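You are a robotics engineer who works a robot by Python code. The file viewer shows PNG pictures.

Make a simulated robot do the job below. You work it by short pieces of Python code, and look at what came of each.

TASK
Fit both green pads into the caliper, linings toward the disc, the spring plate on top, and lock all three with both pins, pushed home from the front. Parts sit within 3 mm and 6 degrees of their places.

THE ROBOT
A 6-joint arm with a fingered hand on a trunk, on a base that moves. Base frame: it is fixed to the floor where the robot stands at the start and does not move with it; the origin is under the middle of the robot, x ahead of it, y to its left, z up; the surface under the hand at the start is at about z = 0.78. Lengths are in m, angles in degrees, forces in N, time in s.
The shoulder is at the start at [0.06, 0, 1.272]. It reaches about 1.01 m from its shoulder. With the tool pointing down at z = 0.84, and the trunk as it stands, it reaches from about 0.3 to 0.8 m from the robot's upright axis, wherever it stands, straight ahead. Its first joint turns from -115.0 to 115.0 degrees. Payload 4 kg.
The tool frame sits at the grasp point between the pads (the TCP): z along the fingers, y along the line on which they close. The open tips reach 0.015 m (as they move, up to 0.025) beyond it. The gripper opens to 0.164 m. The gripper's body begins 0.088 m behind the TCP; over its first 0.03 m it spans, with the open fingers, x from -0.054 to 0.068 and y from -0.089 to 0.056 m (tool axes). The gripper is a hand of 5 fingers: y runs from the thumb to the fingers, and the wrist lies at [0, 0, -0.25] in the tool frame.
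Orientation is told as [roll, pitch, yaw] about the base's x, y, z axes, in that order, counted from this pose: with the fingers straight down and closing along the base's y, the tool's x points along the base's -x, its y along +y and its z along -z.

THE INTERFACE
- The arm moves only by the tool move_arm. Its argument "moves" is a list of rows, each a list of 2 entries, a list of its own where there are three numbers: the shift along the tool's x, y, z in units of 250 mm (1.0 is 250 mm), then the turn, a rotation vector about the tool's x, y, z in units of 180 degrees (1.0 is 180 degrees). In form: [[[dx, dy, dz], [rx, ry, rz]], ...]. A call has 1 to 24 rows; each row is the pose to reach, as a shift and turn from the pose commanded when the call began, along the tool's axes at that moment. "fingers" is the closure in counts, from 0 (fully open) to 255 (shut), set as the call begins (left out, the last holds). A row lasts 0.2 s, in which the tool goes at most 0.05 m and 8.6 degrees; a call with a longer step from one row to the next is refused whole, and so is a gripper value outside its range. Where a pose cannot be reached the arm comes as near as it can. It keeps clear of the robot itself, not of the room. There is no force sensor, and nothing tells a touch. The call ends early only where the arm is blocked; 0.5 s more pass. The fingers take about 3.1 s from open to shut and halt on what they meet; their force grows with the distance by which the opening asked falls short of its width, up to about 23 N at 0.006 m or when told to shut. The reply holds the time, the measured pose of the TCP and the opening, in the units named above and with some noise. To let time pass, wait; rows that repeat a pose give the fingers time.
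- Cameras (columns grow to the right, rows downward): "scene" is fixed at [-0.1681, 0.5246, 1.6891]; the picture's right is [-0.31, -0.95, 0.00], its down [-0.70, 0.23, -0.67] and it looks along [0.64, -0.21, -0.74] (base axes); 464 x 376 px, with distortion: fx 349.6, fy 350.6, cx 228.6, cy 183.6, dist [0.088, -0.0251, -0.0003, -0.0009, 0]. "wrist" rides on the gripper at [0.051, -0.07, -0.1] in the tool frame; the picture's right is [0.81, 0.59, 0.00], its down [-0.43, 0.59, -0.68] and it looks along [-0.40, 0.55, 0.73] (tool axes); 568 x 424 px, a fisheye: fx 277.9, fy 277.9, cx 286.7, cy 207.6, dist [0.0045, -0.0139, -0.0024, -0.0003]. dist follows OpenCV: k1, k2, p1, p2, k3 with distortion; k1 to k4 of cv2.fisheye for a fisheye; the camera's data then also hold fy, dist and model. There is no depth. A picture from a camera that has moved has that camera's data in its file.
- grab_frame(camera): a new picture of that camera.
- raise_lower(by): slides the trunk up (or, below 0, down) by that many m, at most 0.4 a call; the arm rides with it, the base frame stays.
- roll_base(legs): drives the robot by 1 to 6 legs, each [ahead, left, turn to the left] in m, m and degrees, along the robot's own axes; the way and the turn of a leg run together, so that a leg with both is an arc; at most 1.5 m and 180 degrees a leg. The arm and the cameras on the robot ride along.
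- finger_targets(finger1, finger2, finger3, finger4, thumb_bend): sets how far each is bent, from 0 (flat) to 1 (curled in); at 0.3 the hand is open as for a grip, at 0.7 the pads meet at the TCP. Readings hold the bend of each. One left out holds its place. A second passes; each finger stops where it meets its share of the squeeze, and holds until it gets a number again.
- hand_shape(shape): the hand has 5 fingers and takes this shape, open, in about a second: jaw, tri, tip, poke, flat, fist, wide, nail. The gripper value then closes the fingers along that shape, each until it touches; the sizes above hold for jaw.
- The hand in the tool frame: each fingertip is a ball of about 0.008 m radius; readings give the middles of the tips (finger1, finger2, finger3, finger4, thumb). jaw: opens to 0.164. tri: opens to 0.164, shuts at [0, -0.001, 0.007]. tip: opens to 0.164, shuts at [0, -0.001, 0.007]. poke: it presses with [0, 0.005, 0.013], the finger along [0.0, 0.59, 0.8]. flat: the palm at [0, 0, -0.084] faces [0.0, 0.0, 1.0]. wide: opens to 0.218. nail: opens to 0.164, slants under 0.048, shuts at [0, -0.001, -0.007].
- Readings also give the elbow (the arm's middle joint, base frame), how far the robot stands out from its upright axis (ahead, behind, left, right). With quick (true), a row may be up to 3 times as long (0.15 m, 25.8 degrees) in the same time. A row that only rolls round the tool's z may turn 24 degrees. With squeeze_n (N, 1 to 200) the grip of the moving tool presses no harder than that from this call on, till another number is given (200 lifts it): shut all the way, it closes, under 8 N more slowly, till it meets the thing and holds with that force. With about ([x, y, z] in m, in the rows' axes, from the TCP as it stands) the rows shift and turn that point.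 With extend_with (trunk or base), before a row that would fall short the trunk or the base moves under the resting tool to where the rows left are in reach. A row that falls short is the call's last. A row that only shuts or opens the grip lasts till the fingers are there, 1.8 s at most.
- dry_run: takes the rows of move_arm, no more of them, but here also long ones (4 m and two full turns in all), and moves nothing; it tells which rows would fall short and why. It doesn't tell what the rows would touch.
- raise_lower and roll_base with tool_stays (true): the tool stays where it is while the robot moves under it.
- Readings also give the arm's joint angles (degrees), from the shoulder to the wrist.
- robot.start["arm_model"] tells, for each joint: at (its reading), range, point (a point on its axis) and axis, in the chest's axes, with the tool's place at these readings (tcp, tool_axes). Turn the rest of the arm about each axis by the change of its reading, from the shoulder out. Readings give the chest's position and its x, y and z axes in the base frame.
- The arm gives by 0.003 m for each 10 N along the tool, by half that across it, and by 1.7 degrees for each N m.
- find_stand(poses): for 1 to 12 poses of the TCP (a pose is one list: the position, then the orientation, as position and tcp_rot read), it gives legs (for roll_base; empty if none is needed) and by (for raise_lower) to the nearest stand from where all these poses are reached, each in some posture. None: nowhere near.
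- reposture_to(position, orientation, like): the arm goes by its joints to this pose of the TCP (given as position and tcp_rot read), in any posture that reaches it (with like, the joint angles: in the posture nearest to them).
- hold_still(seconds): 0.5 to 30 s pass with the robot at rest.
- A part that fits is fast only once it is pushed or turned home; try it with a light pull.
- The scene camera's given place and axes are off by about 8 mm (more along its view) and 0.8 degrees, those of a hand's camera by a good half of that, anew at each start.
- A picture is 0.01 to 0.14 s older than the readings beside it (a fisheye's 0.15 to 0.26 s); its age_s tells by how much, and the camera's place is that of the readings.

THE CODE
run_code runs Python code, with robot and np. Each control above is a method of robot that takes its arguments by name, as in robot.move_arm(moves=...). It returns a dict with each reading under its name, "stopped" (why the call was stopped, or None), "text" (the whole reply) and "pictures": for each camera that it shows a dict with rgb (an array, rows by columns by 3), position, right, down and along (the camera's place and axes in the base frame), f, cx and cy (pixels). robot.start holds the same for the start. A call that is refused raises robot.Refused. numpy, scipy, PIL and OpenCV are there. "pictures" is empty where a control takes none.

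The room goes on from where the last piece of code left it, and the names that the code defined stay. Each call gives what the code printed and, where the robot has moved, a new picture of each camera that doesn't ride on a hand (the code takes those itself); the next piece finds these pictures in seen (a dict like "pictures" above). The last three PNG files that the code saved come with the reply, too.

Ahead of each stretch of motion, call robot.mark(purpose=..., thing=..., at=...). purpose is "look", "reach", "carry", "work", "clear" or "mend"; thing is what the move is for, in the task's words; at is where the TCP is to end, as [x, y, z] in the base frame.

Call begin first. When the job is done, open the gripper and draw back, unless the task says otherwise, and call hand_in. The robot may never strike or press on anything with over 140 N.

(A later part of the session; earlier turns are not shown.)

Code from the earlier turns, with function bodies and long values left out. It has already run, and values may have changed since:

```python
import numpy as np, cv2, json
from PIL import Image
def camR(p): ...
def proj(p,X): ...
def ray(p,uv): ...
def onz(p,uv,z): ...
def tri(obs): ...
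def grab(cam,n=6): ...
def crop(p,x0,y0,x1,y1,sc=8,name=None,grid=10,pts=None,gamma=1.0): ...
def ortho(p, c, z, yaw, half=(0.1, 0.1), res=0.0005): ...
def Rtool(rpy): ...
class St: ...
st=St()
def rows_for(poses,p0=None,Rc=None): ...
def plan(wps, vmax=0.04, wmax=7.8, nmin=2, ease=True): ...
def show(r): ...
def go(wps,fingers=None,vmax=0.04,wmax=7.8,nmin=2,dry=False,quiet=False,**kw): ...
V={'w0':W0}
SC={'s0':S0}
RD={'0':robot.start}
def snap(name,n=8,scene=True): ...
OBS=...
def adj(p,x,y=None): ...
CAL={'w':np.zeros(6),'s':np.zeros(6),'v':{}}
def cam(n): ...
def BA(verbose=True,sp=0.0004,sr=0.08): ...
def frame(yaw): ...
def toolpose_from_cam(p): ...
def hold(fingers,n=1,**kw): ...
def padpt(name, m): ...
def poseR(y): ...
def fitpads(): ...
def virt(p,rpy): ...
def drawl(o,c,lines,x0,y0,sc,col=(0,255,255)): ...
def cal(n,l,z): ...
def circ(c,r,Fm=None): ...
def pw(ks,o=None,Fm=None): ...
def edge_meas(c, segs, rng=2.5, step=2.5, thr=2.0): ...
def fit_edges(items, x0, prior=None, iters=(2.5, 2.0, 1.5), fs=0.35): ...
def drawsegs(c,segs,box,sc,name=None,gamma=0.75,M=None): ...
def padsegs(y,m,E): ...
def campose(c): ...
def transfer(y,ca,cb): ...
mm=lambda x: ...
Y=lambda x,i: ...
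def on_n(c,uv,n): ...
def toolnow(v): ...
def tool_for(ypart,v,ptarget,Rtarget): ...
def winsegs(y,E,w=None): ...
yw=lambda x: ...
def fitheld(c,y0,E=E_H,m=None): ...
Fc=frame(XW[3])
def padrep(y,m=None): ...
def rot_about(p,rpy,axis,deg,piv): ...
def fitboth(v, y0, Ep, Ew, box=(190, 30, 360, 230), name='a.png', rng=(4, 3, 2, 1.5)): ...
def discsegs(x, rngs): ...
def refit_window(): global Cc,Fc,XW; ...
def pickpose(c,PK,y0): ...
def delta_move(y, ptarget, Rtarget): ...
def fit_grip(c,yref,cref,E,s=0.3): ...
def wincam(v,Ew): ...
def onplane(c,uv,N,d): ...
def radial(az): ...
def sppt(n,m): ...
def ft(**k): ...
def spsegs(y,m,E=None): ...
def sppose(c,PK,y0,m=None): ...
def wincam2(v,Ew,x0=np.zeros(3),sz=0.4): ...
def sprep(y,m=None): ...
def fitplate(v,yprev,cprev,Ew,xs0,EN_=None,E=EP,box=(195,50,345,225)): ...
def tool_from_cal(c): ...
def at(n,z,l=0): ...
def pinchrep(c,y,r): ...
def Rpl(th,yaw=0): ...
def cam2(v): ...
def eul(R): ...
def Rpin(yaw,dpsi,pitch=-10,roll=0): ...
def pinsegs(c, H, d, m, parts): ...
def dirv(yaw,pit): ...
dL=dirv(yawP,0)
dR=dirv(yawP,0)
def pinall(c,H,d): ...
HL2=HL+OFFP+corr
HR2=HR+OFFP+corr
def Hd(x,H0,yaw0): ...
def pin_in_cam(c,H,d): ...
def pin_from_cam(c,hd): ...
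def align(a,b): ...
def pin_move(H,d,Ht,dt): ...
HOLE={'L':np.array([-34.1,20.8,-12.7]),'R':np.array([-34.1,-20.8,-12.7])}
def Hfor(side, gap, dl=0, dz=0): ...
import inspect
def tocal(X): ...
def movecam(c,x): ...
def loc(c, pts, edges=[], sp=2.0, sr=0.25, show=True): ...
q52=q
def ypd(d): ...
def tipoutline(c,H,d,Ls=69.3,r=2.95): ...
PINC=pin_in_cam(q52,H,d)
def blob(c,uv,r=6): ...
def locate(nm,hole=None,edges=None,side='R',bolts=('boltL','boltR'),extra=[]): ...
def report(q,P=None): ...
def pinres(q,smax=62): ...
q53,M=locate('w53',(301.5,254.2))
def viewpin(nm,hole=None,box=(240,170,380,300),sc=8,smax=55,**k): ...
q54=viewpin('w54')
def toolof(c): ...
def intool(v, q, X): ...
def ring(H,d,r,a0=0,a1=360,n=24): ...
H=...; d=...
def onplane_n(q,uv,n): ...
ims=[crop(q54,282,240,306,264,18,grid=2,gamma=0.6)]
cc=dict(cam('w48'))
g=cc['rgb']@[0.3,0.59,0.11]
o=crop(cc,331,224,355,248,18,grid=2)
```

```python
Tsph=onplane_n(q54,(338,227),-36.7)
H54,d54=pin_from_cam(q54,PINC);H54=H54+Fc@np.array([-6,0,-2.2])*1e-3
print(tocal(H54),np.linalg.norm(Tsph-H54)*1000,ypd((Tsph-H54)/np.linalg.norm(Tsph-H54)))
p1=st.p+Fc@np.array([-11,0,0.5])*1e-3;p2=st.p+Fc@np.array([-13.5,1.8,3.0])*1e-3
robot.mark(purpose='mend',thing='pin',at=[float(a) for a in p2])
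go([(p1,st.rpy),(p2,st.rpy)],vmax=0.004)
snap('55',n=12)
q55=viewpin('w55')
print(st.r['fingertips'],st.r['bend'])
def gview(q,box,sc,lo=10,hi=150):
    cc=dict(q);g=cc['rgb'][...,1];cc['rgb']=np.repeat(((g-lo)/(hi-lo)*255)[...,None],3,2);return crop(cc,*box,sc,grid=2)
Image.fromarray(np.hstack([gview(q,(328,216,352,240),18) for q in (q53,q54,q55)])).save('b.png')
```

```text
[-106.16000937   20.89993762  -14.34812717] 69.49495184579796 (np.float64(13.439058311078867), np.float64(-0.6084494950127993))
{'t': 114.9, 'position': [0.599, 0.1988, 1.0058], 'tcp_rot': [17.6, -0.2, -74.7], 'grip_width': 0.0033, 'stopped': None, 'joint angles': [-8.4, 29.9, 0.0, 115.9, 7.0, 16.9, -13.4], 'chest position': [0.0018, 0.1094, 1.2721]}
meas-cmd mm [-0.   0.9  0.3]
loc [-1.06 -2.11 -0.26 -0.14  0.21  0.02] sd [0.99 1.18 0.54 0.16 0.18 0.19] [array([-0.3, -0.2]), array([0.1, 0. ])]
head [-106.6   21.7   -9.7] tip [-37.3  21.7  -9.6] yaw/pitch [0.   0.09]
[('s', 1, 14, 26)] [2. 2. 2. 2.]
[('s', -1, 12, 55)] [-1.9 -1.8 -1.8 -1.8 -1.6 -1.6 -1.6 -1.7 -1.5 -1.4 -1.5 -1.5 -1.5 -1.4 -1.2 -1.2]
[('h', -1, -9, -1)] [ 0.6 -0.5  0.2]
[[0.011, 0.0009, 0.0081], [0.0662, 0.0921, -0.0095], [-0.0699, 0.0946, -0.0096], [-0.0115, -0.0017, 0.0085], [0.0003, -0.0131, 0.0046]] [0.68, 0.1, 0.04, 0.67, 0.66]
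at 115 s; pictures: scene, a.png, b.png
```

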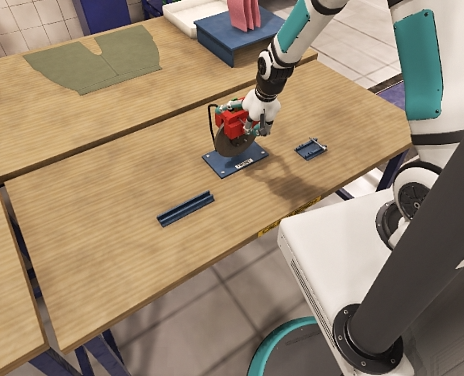

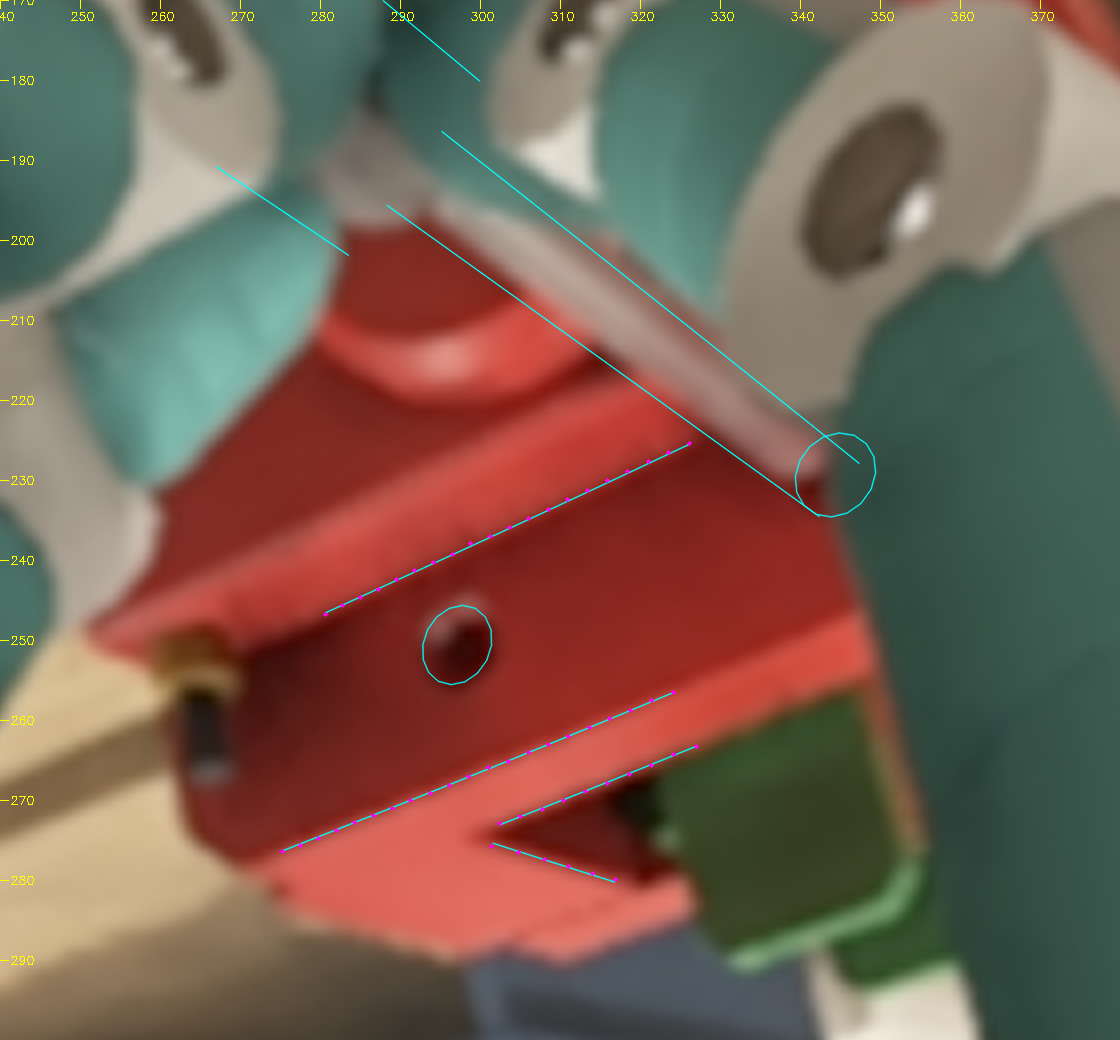

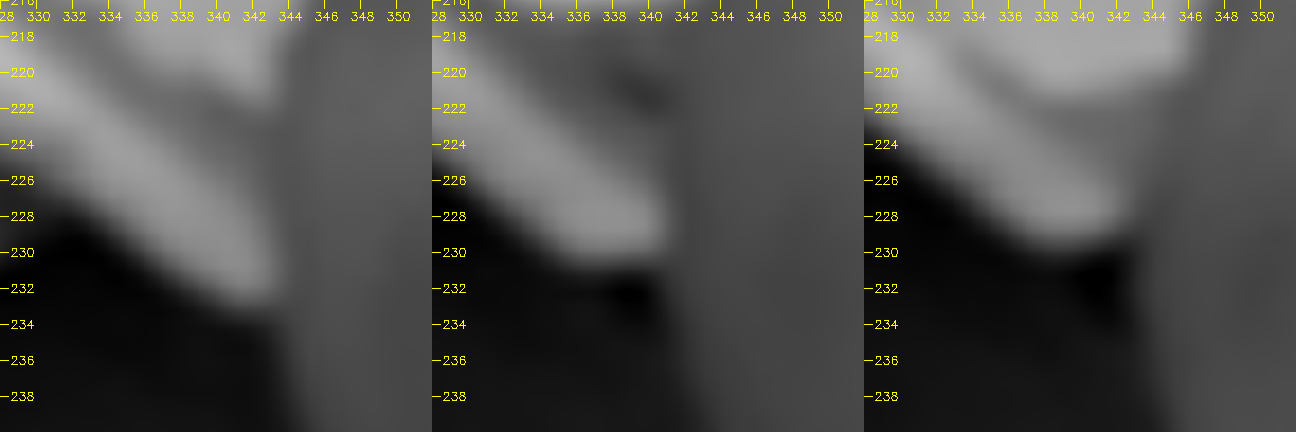

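```python
for uv in [(339.5,225.8)]:
    print(uv,tocal(onplane_n(q55,uv,-36.7)).round(1))
H,d=pin_from_cam(q55,PINC)
def ringsegs(H,d,r,a0,a1,n=5):
    P=ring(H,d,r,a0,a1,n+1);return [(P[i],P[i+1],0,1) for i in range(n)]
ims=[]
T55=onplane_n(q55,(339.5,225.8),-36.7)
for dx in ([0,0,-3.5],[0.8,-0.8,-5]):
    Hh=H+Fc@np.array(dx)*1e-3;dd=T55-Hh;print(tocal(Hh),np.linalg.norm(dd));dd/=np.linalg.norm(dd)
    o=crop(q55,260,160,325,222,10,gamma=0.7,grid=5);o2=o.copy()
    drawl(o,q55,[ring(Hh,dd,7),ring(Hh-dd*0.014,dd,7),ring(Hh,dd,2.95),tipoutline(q55,Hh,dd)],260,160,10);ims.append(np.vstack([o2,o]))
Image.fromarray(np.hstack(ims)).save('a.png')
ims=[crop(cam(nm),230,106,275,146,10,grid=5,gamma=0.7) for nm in ['s53','s54','s55']]
Image.fromarray(np.hstack(ims)).save('b.png')
Image.fromarray(np.clip(V['w55']['rgb'],0,255).astype(np.uint8)).resize((1136,848),Image.LANCZOS).save('c.png')
```

```text
(339.5, 225.8) [-36.7  18.8 -15.6]
[-106.61385107   21.68454644  -13.21116768] 0.07001300461407436
[-105.81385107   20.88454644  -14.71116768] 0.06914986514749741
at 115 s; pictures: a.png, b.png, c.png
```

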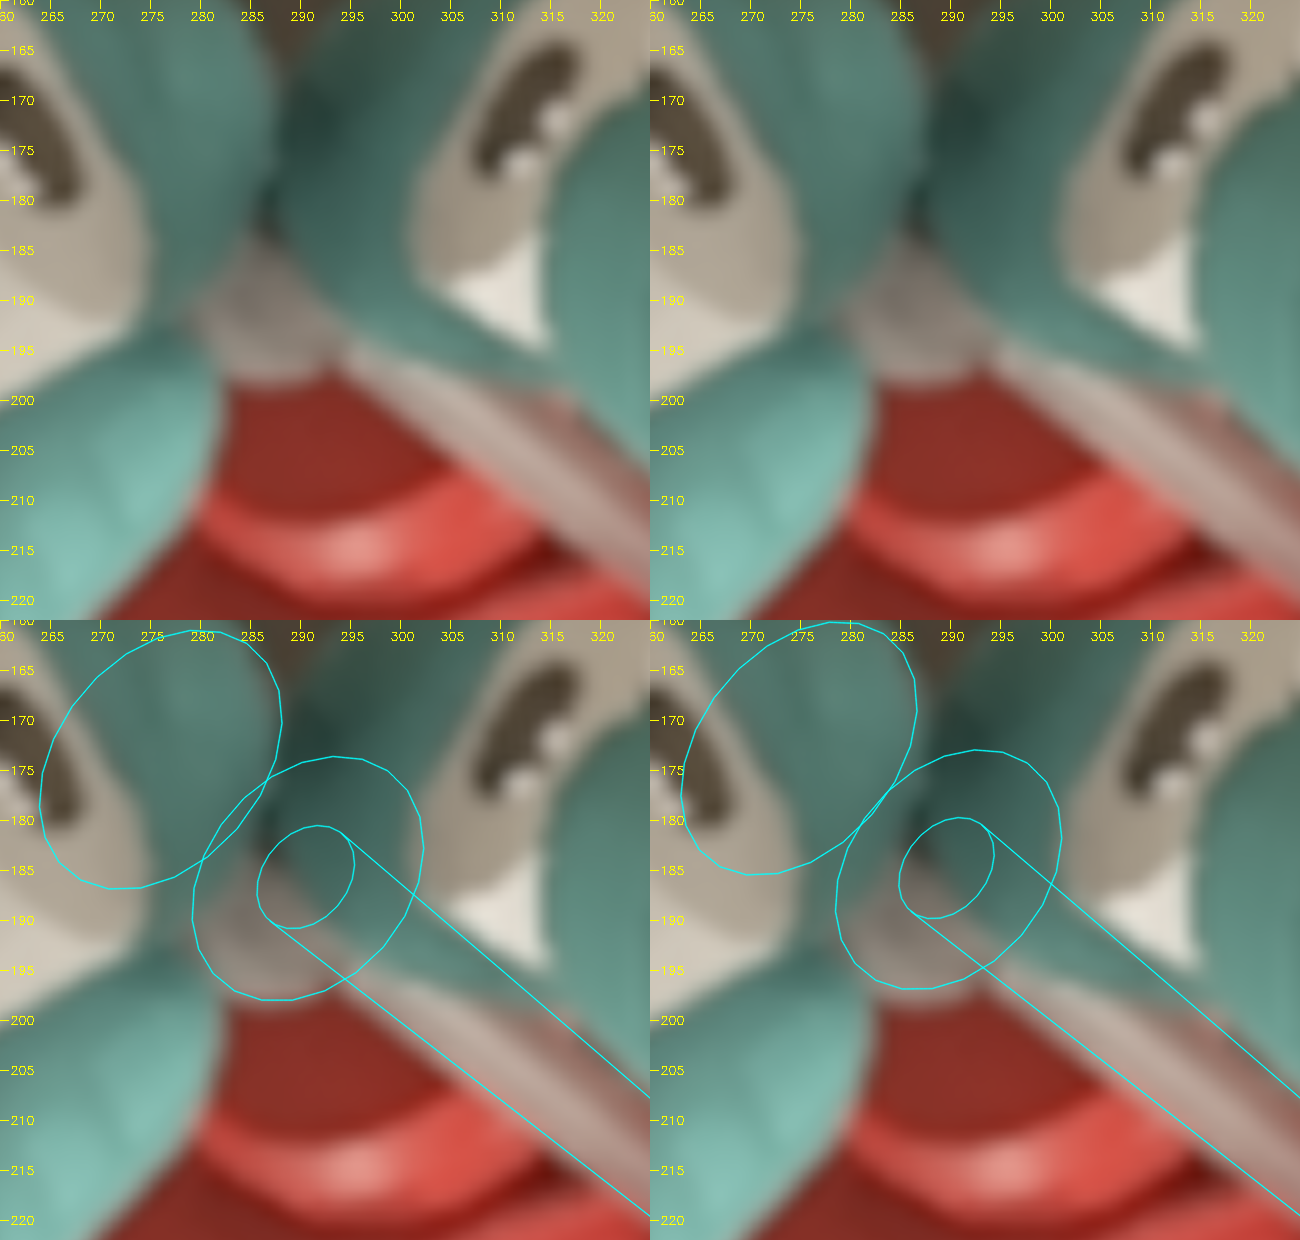

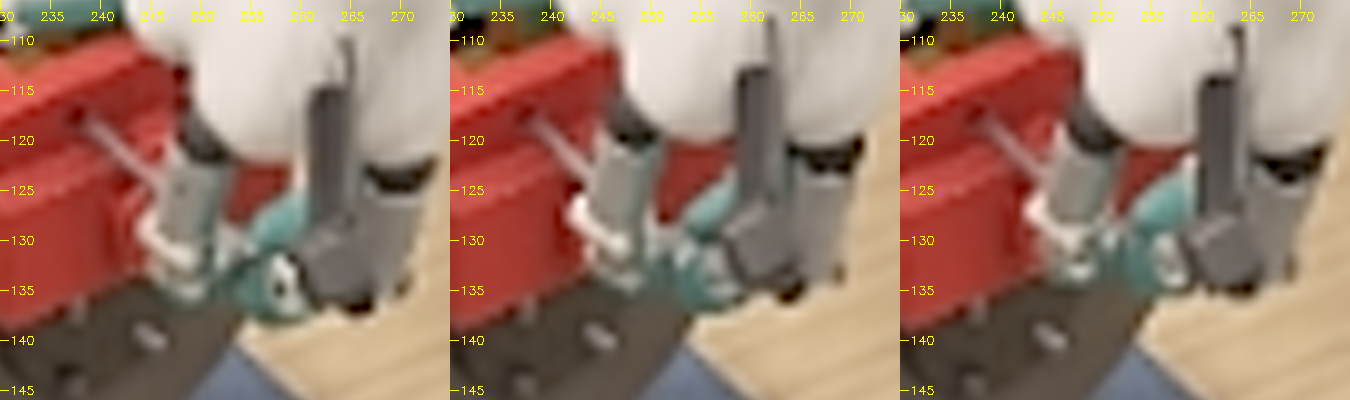

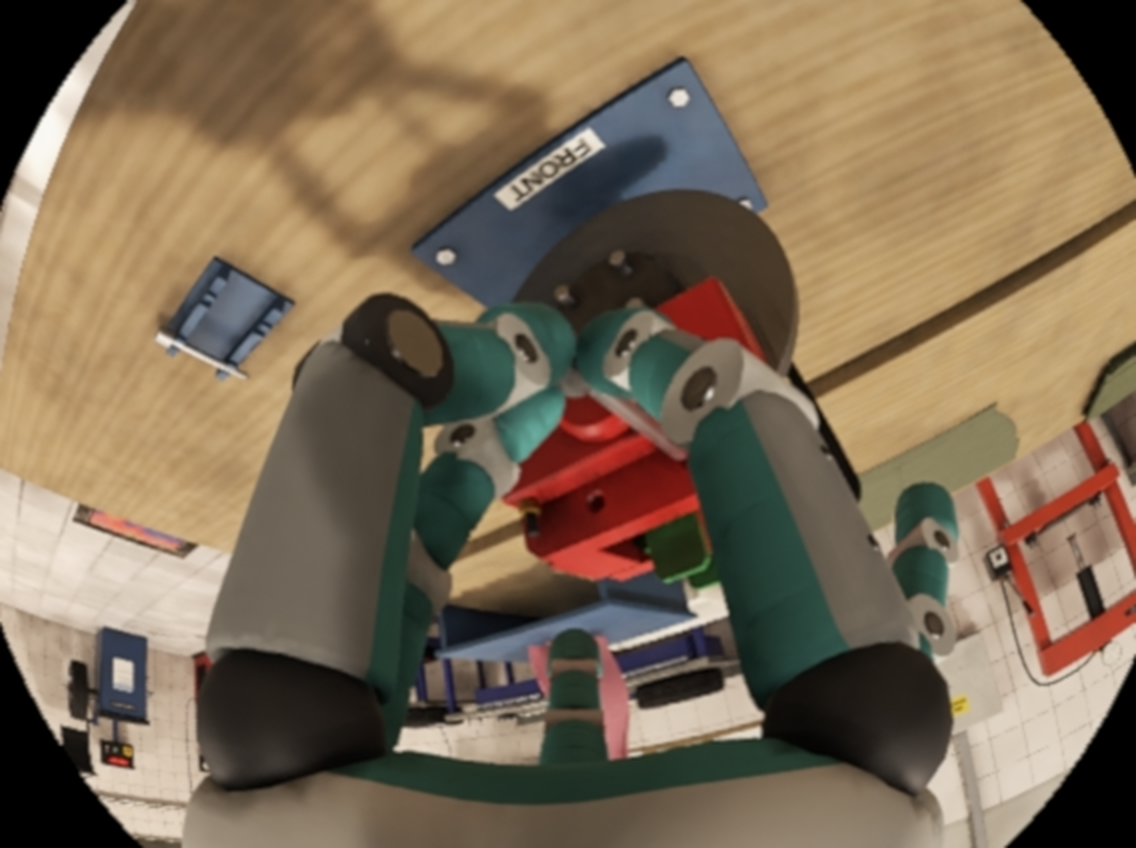

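```python
p1=st.p+Fc@np.array([-2.0,0.2,0.3])*1e-3;p2=st.p+Fc@np.array([-2.0,2.0,3.2])*1e-3
robot.mark(purpose='mend',thing='pin',at=[float(a) for a in p2])
go([(p1,st.rpy),(p2,st.rpy)],vmax=0.002)
snap('56',n=12)
q56=viewpin('w56')
print(st.r['fingertips'],st.r['bend'])
Image.fromarray(np.hstack([gview(q,(328,214,352,238),18) for q in (q54,q55,q56)])).save('b.png')
Image.fromarray(np.hstack([crop(q,270,175,305,210,14,gamma=0.7,grid=5) for q in (q55,q56)])).save('c.png')
```

```text
{'t': 116.2, 'position': [0.5964, 0.1994, 1.0093], 'tcp_rot': [17.6, -0.2, -74.7], 'grip_width': 0.0, 'stopped': None, 'joint angles': [-8.6, 29.3, 0.0, 116.3, 6.8, 17.0, -13.0], 'chest position': [0.0022, 0.1095, 1.2721]}
meas-cmd mm [-0.2  0.1  0.6]
loc [-0.24 -1.34  2.54 -0.15  0.08  0.06] sd [0.93 1.14 0.51 0.16 0.16 0.19] [array([-0.3, -0.2]), array([ 0.1, -0. ])]
head [-108.1   24.2   -4.9] tip [-38.8  24.2  -4.7] yaw/pitch [-0.    0.23]
[('s', 1, 14, 26)] [1.4]
[('s', -1, 12, 55)] [-2.1 -1.9 -1.  -1.1 -0.8 -1.  -1.2 -1.4]
[('h', -1, -9, -1)] [1.8 1.5 1.7 1.7]
[[0.0068, -0.001, 0.0068], [0.0662, 0.0921, -0.0095], [-0.0699, 0.0946, -0.0096], [-0.0078, -0.0032, 0.0085], [0.0001, -0.0147, 0.0046]] [0.7, 0.1, 0.04, 0.69, 0.65]
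at 117 s; pictures: scene, a.png, b.png, c.png
```

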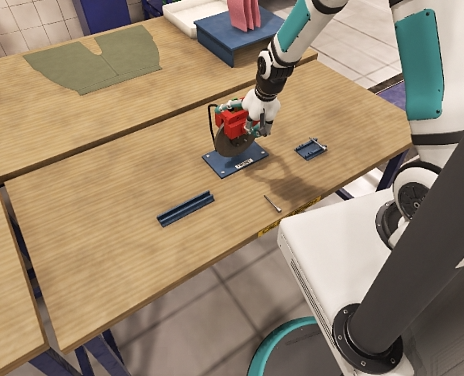

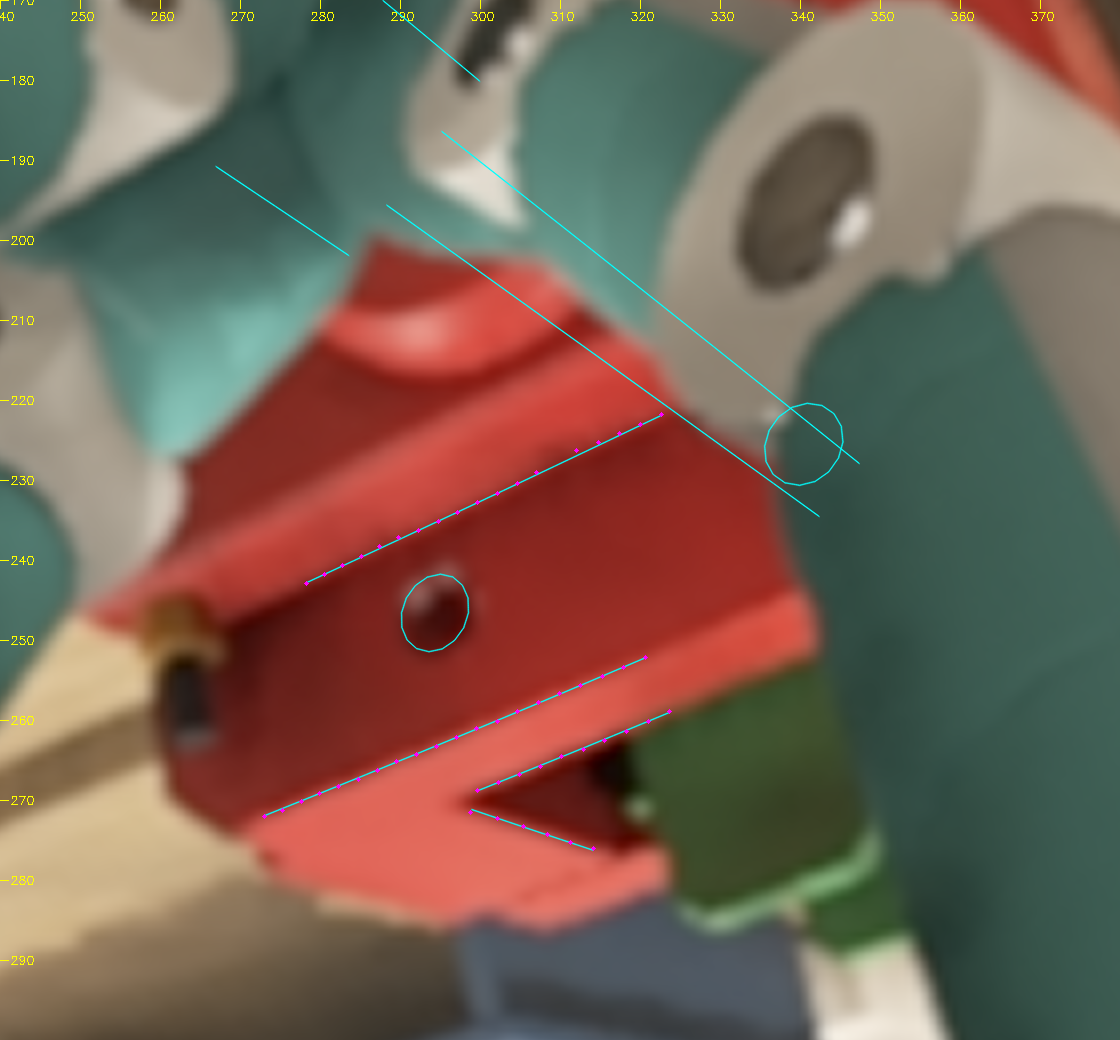

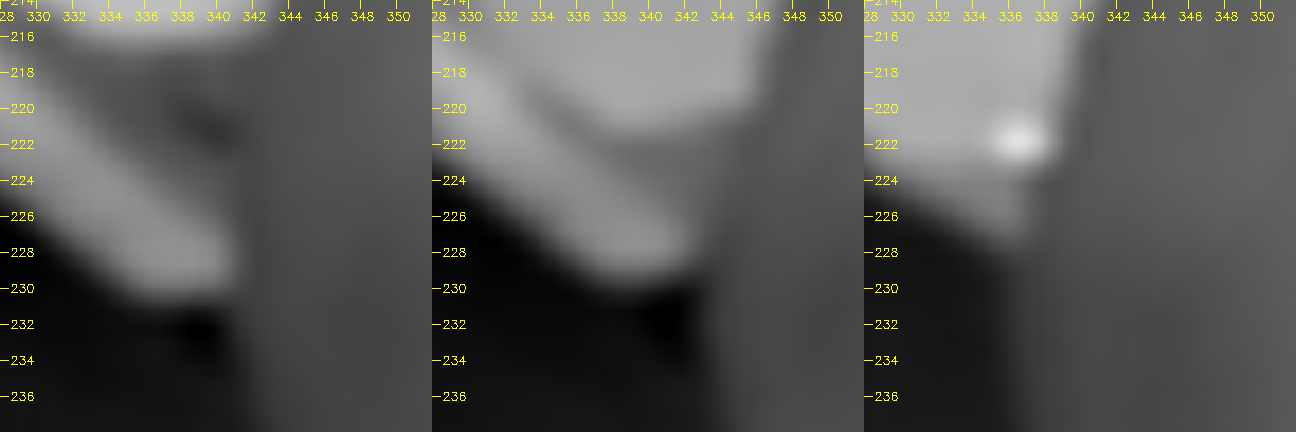

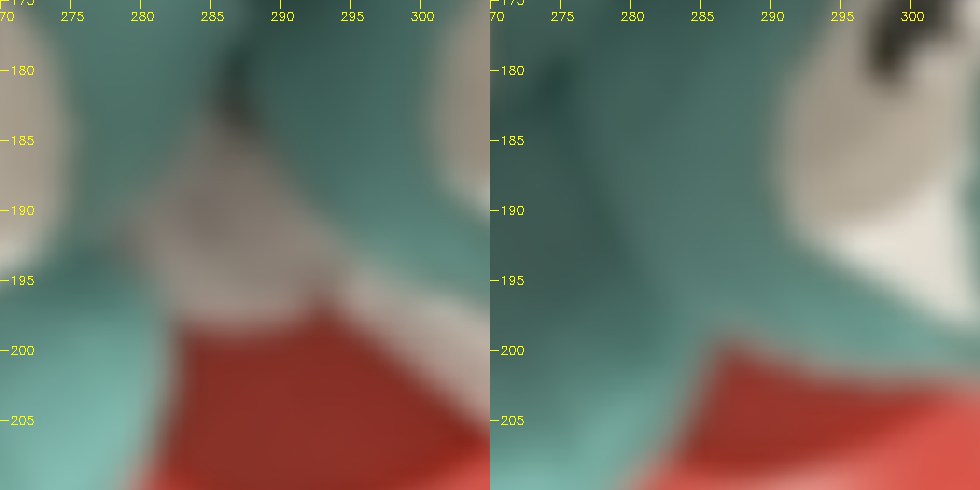

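```python
snap('57',n=16)
ims=[crop(cam(nm),250,180,300,225,12,grid=5,gamma=0.9) for nm in ['s56','s57']]
Image.fromarray(np.hstack(ims)).save('a.png')
Image.fromarray(np.clip(V['w57']['rgb'],0,255).astype(np.uint8)).resize((1136,848),Image.LANCZOS).save('c.png')
Image.fromarray(np.clip(SC['s57']['rgb'],0,255).astype(np.uint8)).resize((1392,1128),Image.LANCZOS).save('b.png')
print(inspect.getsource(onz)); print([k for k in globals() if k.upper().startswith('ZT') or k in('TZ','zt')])
```

```text
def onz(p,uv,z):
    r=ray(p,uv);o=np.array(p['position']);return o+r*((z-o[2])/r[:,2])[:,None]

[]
at 117 s; pictures: a.png, c.png, b.png
```

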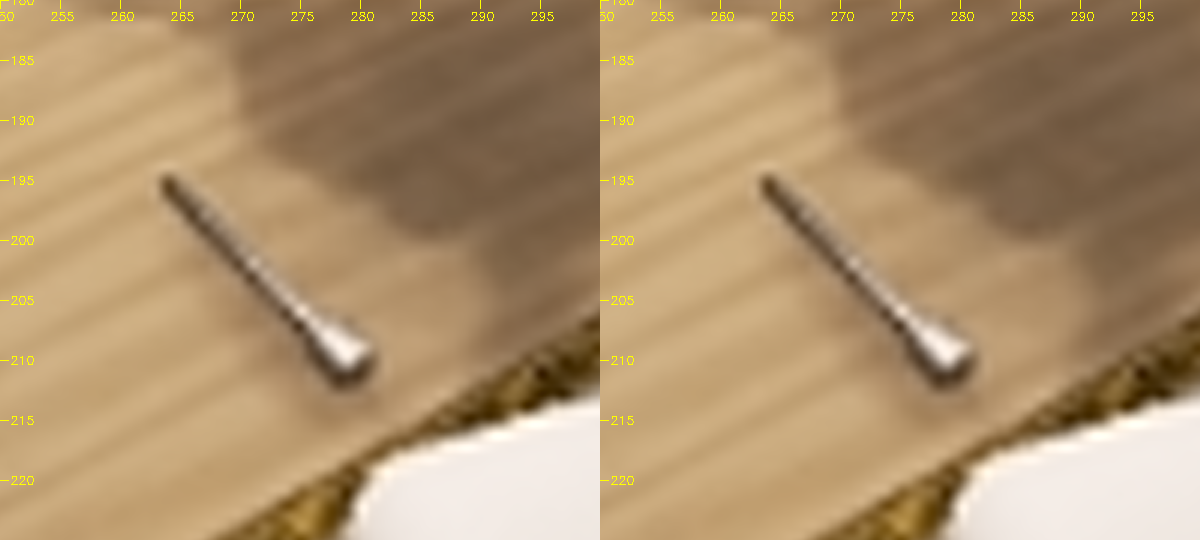

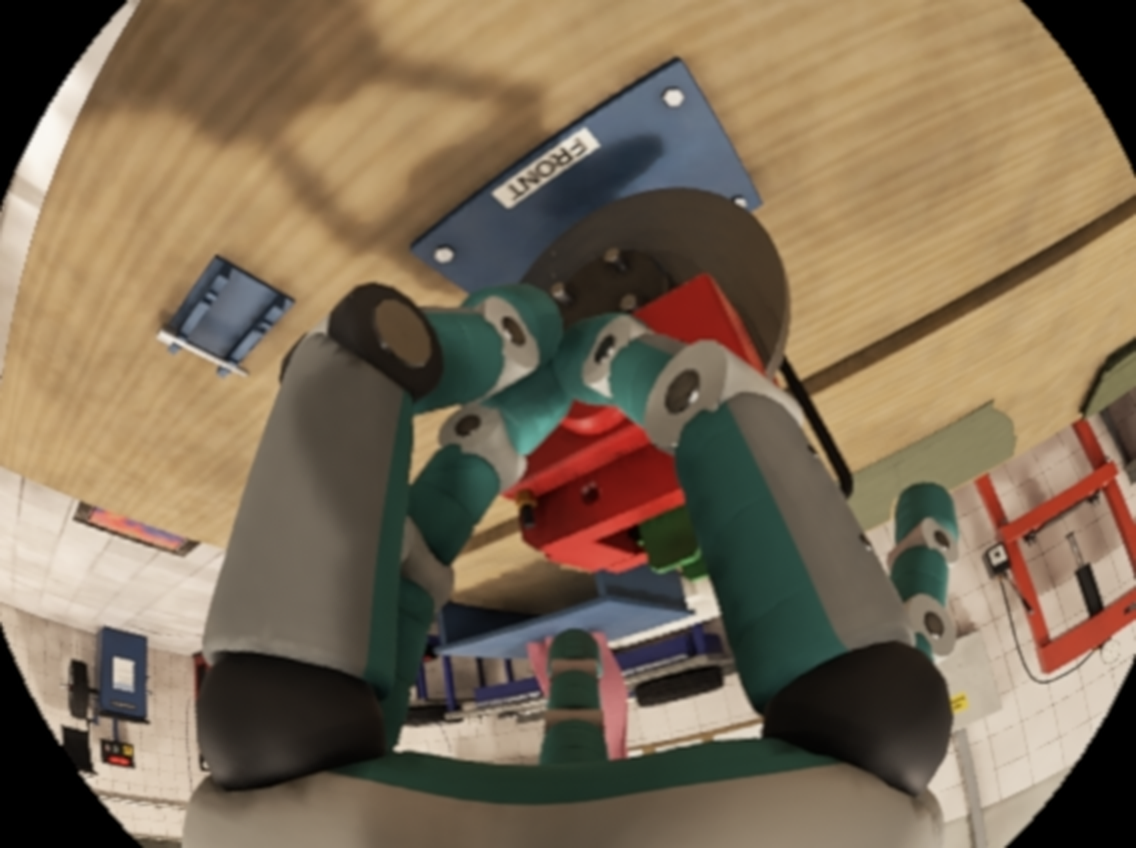

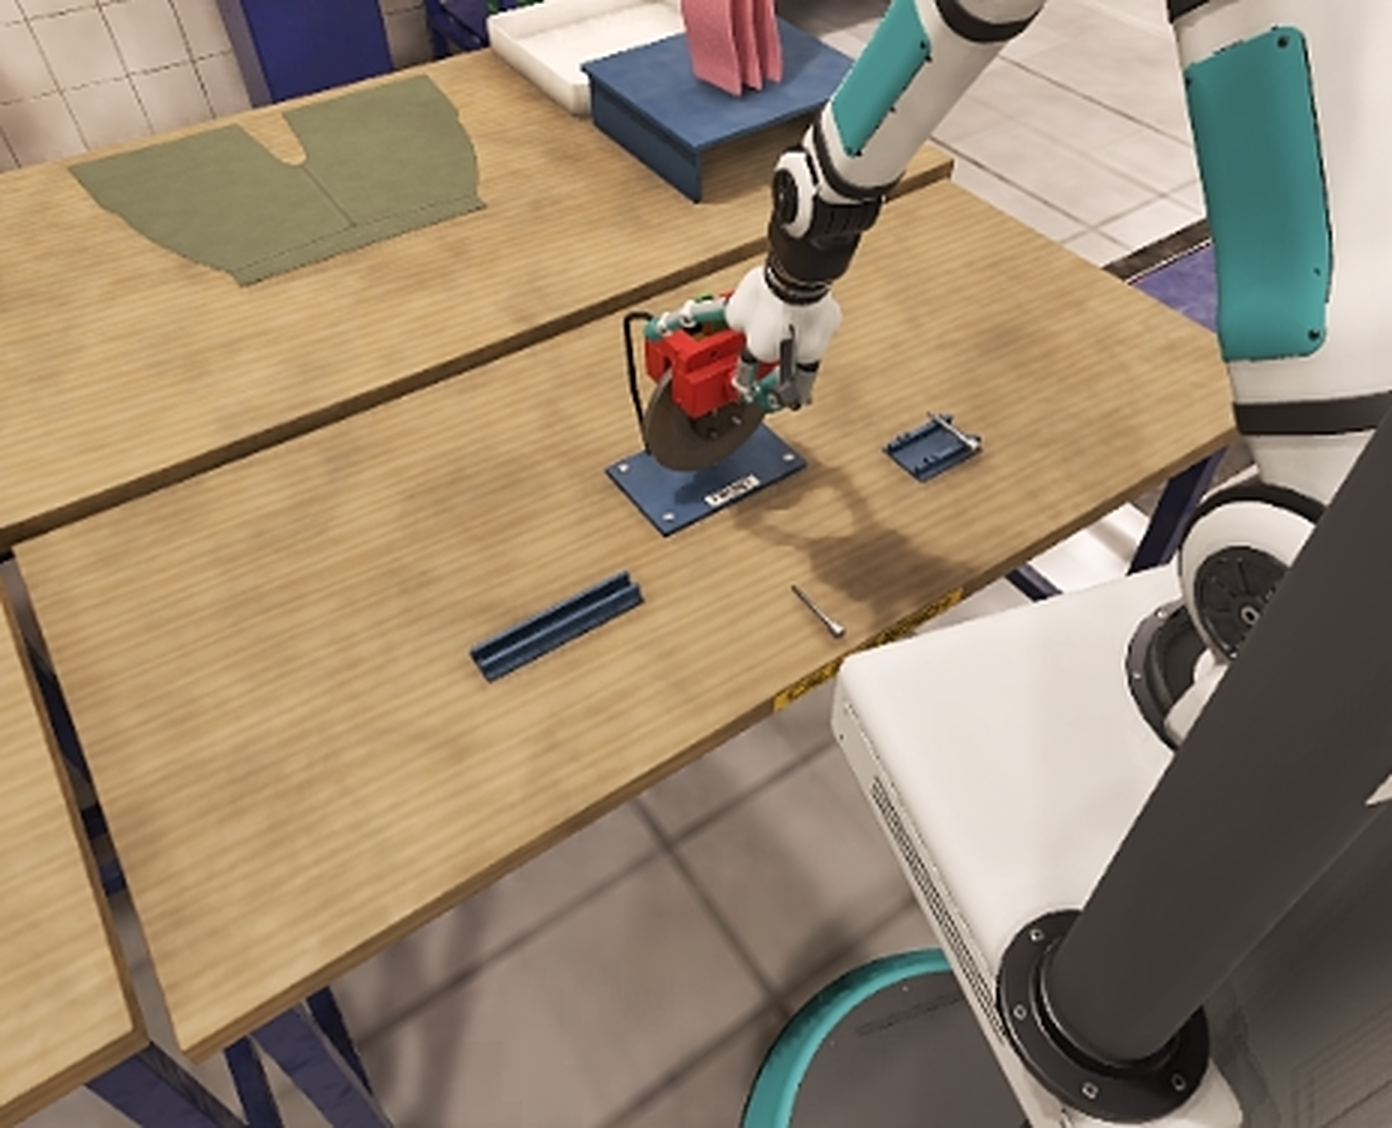

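```python
cs=cam('s57')
tipW=onz(cs,[(264.3,195.3)],0.783)[0];headW=onz(cs,[(278.6,209.6)],0.787)[0]
print(tipW,headW,np.linalg.norm(tipW-headW),ypd((tipW-headW)/np.linalg.norm(tipW-headW)),tocal(headW))
print('edge',onz(cs,[(270,223.5),(282,216.5),(298,207)],0.78))
print(st.r['text'])
print(CAL['w'],[k for k in CAL['v']][-5:])
def ball(c,X,r=0.008):
    v=X-np.array(c['position']);D=np.linalg.norm(v);v/=D;u=np.cross(v,[0,0,1.]);u/=np.linalg.norm(u);w=np.cross(v,u)
    return [X+r*(u*np.cos(t)+w*np.sin(t)) for t in np.linspace(0,2*np.pi,25)]
ims=[]
for nm in ['w47','w48','w53','w56']:
    c=cam(nm);p,R=toolnow(nm);o=crop(c,215,120,365,230,4,gamma=0.8)
    drawl(o,c,[ball(c,p+R@np.array(t)) for t in RD[nm[1:]]['fingertips']],215,120,4);ims.append(o)
Image.fromarray(np.vstack([np.hstack(ims[:2]),np.hstack(ims[2:])])).save('a.png')
```

```text
[0.51246359 0.18247571 0.783     ] [0.43899951 0.16402464 0.787     ] 0.07585125253629812 (np.float64(14.09865170708127), np.float64(-3.0228831867558283)) [-276.32969584   29.15541005 -219.20923289]
edge [[0.4025255  0.20886079 0.78      ]
 [0.41504668 0.16241003 0.78      ]
 [0.43304453 0.09793035 0.78      ]]
t: 116.2
position: [0.5964, 0.1994, 1.0093]
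tcp_rot: [17.6, -0.2, -74.7]
grip_width: 0.0
shape: fingers
bend: [0.7, 0.1, 0.04, 0.69, 0.65]
fingertips: [[0.0068, -0.001, 0.0068], [0.0662, 0.0921, -0.0095], [-0.0699, 0.0946, -0.0096], [-0.0078, -0.0032, 0.0085], [0.0001, -0.0147, 0.0046]]
joint angles: [-8.6, 29.3, 0.0, 116.3, 6.8, 17.0, -13.0]
elbow: [0.2632, 0.1381, 1.5605]
joints allow a turn about the tool's z of: [180.0, -160.0]
trunk travel left (down, up): [-0.8, 0.19]
robot x, y, heading: [0.0, 0.1064, 0.1]
stands out: [0.712, 0.308, 0.308, 0.308]
chest position: [0.0022, 0.1095, 1.2721]
chest axes: [[1.0, 0.0, -0.0015], [0.0, 1.0, -0.0012], [0.0015, 0.0012, 1.0]]
[ 0.00030533 -0.00201428 -0.00060112  0.00418054  0.00079496 -0.00257764] ['w5', 'w6', 'w7', 'w8', 'w9']
at 117 s; pictures: a.png
```

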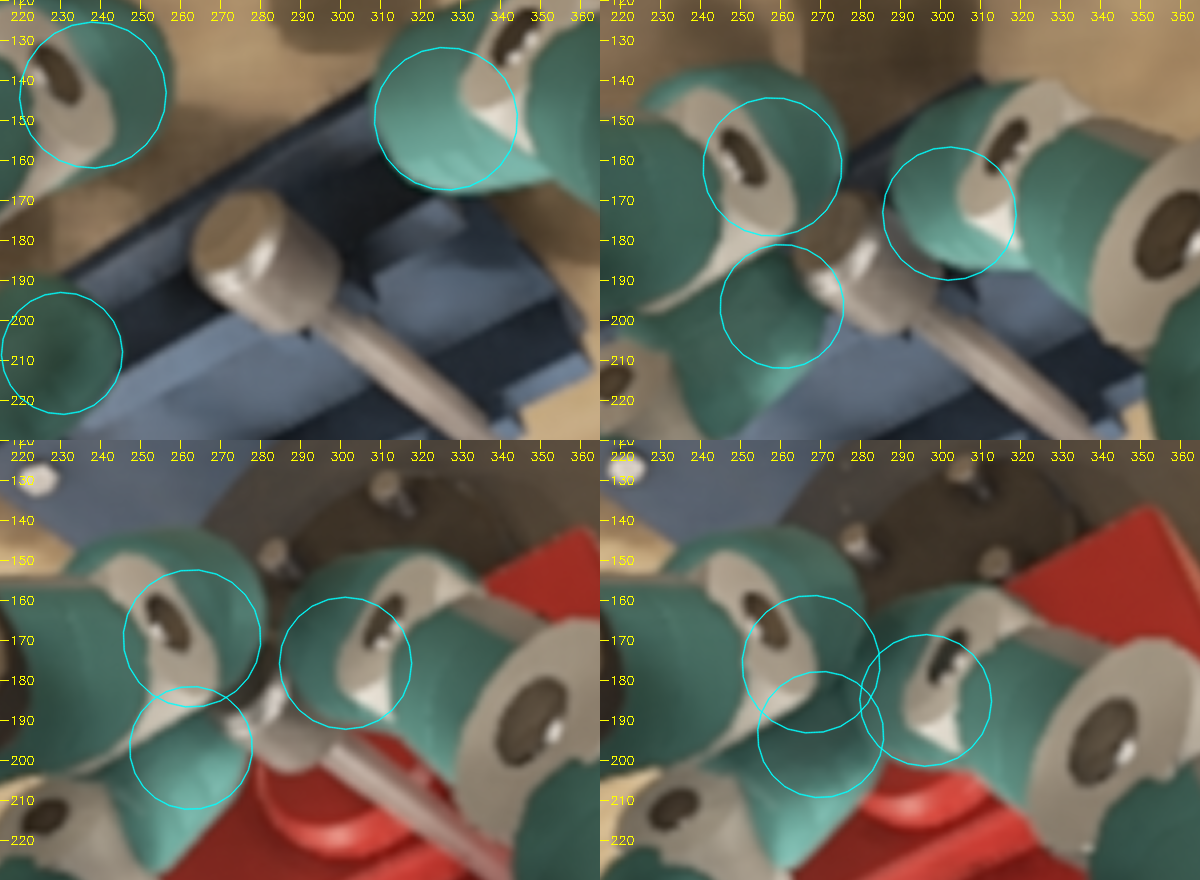

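```python
PINM=[3.03,7.2,14.4,69.6];LS=66.6   # sizes corrected by the touch on the face; LS: underside to centre of the tip's rounding
yawT=14.1;dT=dirv(yawT,-3.3)
HT=headW+dT*0.0072
RT=Rpin(yawT,-90,pitch=-10);PtT=np.array([0,-0.004,0.007])
gT=HT-0.006*dT+[0,0,0.001]-RT@PtT;print(gT,eul(RT))
W=[(st.p+Fc@np.array([-75,0,-5])*1e-3,st.rpy),(gT+Fc@np.array([15,0,130])*1e-3,eul(RT)),(gT+[0,0,0.035],eul(RT))]
go(W,dry=True)
robot.mark(purpose='mend',thing='pin',at=[float(a) for a in gT])
ft(finger1=0.61,finger4=0.61,thumb_bend=0.55)
go(W,vmax=0.035,squeeze_n=12)
print(st.r['fingertips'])
snap('58',n=12);c=cam('w58')
Image.fromarray(np.clip(V['w58']['rgb'],0,255).astype(np.uint8)).resize((1136,848),Image.LANCZOS).save('b.png')
o=crop(c,220,90,370,240,7,gamma=0.8);drawl(o,c,[tipoutline(c,HT,dT,69.6,3.03),ring(HT,dT,7.2),ring(HT-dT*0.0144,dT,7.2)],220,90,7);Image.fromarray(o).save('a.png')
```

```text
[0.44280306 0.16498003 0.79551917] [ 10.    0.  -75.9]
would fall short: row 6, 7, 8 (row 6: the arm can't take that pose from this posture; short by 0.008 m and 0.0 degrees; another posture of the arm reaches the last pose; with extend_with the robot looks for a place from which the rows are in reach)
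fingertips at the last pose, as now bent (base frame): [[0.44, 0.172, 0.825], [0.513, 0.253, 0.856], [0.548, 0.121, 0.858], [0.442, 0.159, 0.823], [0.425, 0.162, 0.822]]
{'t': 118.3, 'position': [0.5964, 0.1993, 1.0093], 'tcp_rot': [17.6, -0.2, -74.7], 'grip_width': 0.0243, 'stopped': None, 'joint angles': [-8.6, 29.3, 0.0, 116.3, 6.8, 17.0, -13.0], 'chest position': [0.0022, 0.1095, 1.2721]}
[[0.024, -0.0079, 0.0069], [0.0662, 0.0921, -0.0095], [-0.0699, 0.0946, -0.0096], [-0.0241, -0.0092, 0.0079], [-0.0001, -0.0387, 0.0063]] [0.62, 0.1, 0.04, 0.61, 0.55]
{'t': 120.3, 'position': [0.4493, 0.1668, 0.8978], 'tcp_rot': [9.7, -0.6, -76.1], 'grip_width': 0.0247, 'stopped': None, 'joint angles': [-8.2, 35.6, 0.0, 133.6, 24.6, 1.1, -30.3], 'chest position': [0.0019, 0.1094, 1.2721]}
meas-cmd mm [ 6.5  1.8 67.3]
[[0.0252, -0.0083, 0.0067], [0.0662, 0.0921, -0.0095], [-0.0699, 0.0946, -0.0096], [-0.025, -0.0082, 0.0059], [-0.0001, -0.0387, 0.0063]]
at 120 s; pictures: scene, b.png, a.png
```

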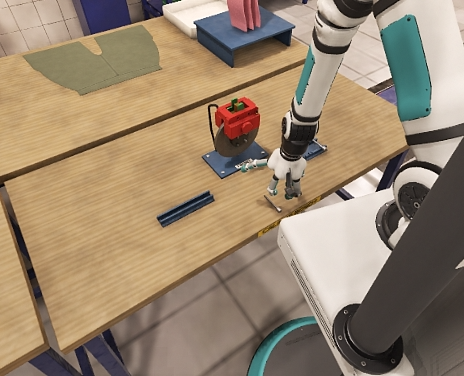

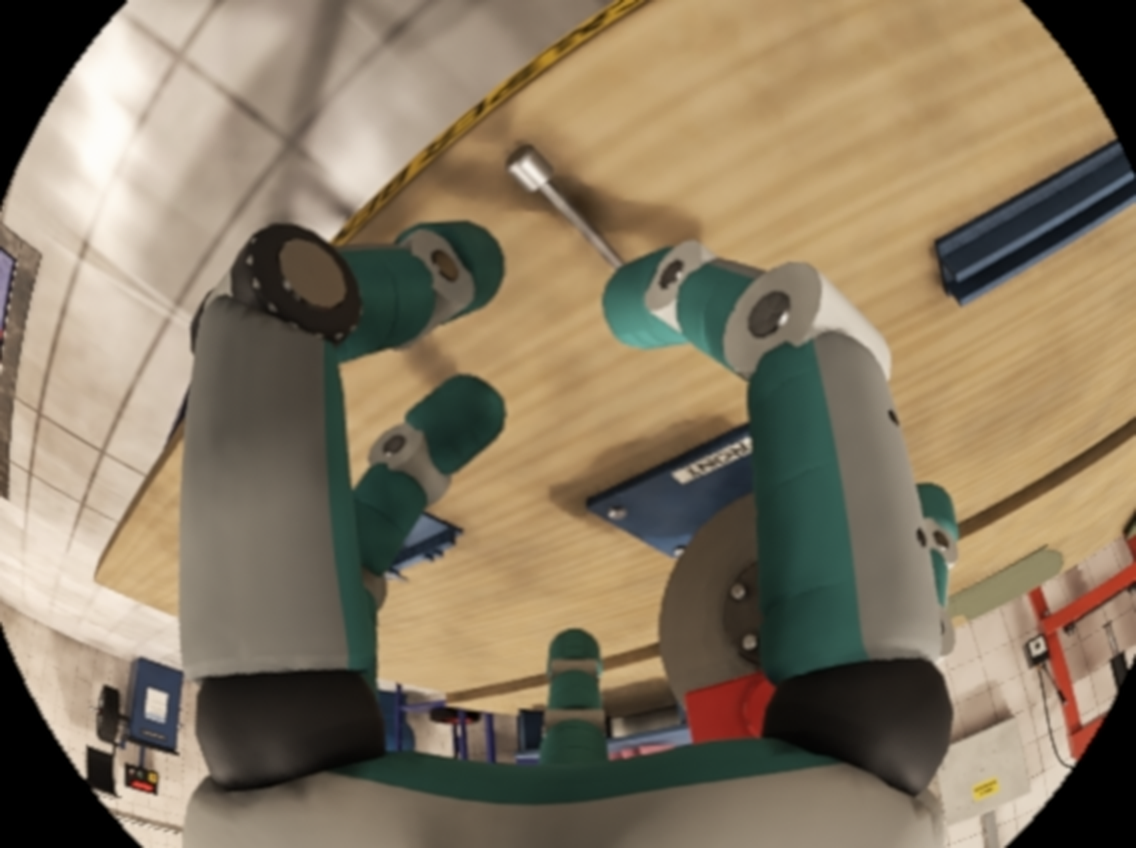

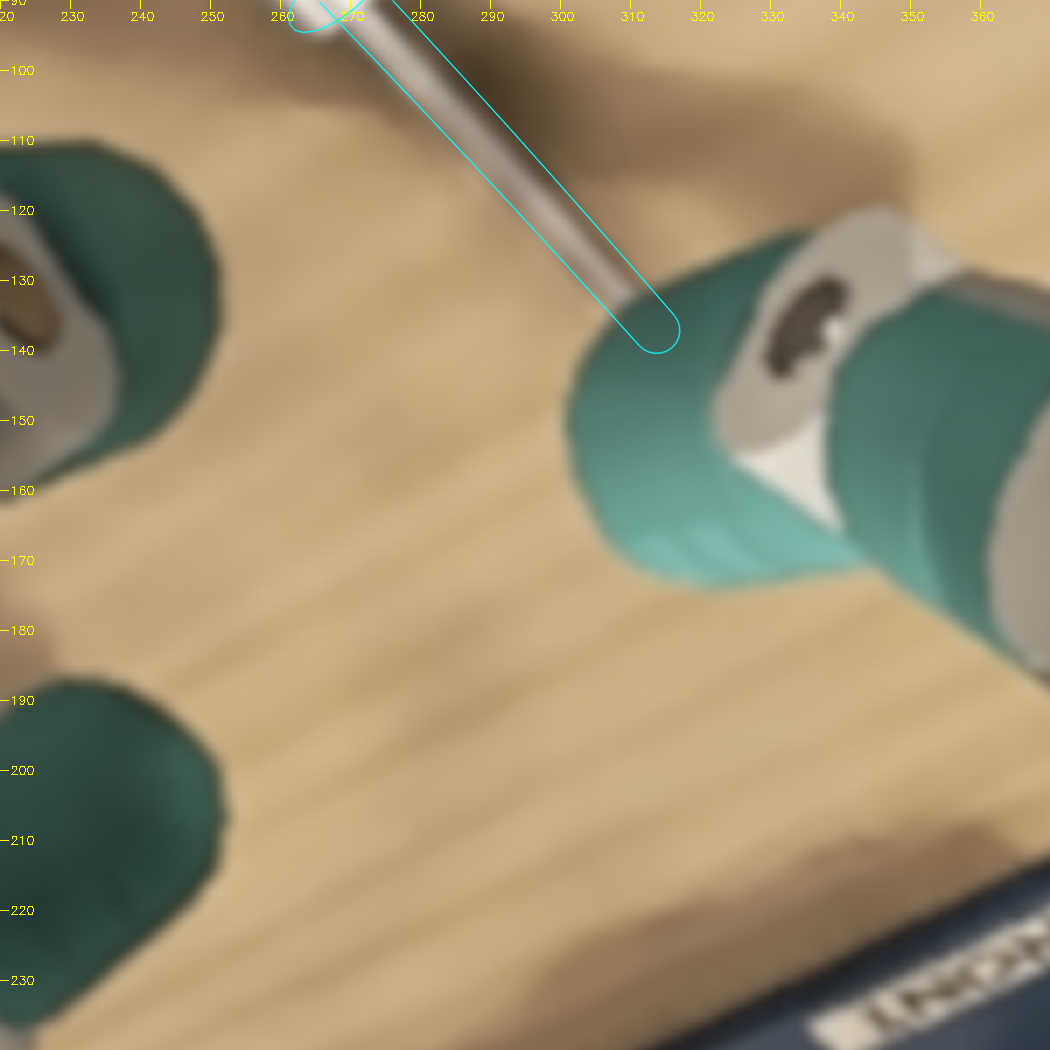

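```python
print(st.r['text'])
print([(j.get('name'),j['range']) for j in robot.start['arm_model']['joints']] if 'joints' in robot.start['arm_model'] else robot.start['arm_model'])
print(robot.dry_run(moves=[[[0,0,0],[0,0,0]]])['text'])
```

```text
t: 120.3
position: [0.4493, 0.1668, 0.8978]
tcp_rot: [9.7, -0.6, -76.1]
grip_width: 0.0247
shape: fingers
bend: [0.61, 0.1, 0.04, 0.61, 0.55]
fingertips: [[0.0252, -0.0083, 0.0067], [0.0662, 0.0921, -0.0095], [-0.0699, 0.0946, -0.0096], [-0.025, -0.0082, 0.0059], [-0.0001, -0.0387, 0.0063]]
joint angles: [-8.2, 35.6, 0.0, 133.6, 24.6, 1.1, -30.3]
elbow: [0.2957, 0.1434, 1.5385]
out of reach, approached as far as the arm can: row 7 (row 7: the arm can't take that pose from this posture; short by 0.019 m and 0.0 degrees)
joints allow a turn about the tool's z of: [270.0, -160.0]
trunk travel left (down, up): [-0.8, 0.19]
robot x, y, heading: [0.0, 0.1064, 0.1]
stands out: [0.569, 0.308, 0.308, 0.308]
chest position: [0.0019, 0.1094, 1.2721]
chest axes: [[1.0, 0.0, -0.0013], [0.0, 1.0, -0.0011], [0.0013, 0.0011, 1.0]]
{'at': [-26.3, 9.36, 0.0, 111.35, 0.03, 59.27, -63.73], 'range': [[-112.0, 112.0], [-18.0, 155.0], [0.0, 0.0], [2.0, 147.0], [-164.0, 164.0], [-81.0, 81.0], [-172.0, 172.0]], 'point': [[0.0589, -0.0018, -0.0996], [0.0588, -0.0019, 0.0004], [0.0741, 0.0056, 0.1048], [0.1444, 0.04, 0.3423], [0.262, 0.0982, 0.3099], [0.474, 0.2031, 0.1698], [0.474, 0.2032, 0.0998]], 'axis': [[0.001, 0.0015, -1.0], [-0.443, 0.8965, 0.0009], [0.0, 0.0, 0.0], [-0.443, 0.8965, 0.0009], [0.7712, 0.3816, -0.5094], [-0.4428, 0.8966, 0.0014], [0.001, 0.0021, -1.0]], 'slides': [False, False, False, False, False, False, False], 'tcp': [0.4742, 0.2036, -0.0802], 'tool_axes': [[-1.0, -0.0001, -0.001], [-0.0001, 1.0, 0.0021], [0.001, 0.0021, -1.0]]}
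every row is in reach
fingertips at the last pose, as now bent (base frame): [[0.438, 0.19, 0.89], [0.521, 0.254, 0.923], [0.556, 0.123, 0.925], [0.449, 0.142, 0.892], [0.414, 0.159, 0.886]]
at 120 s; pictures: scene
```

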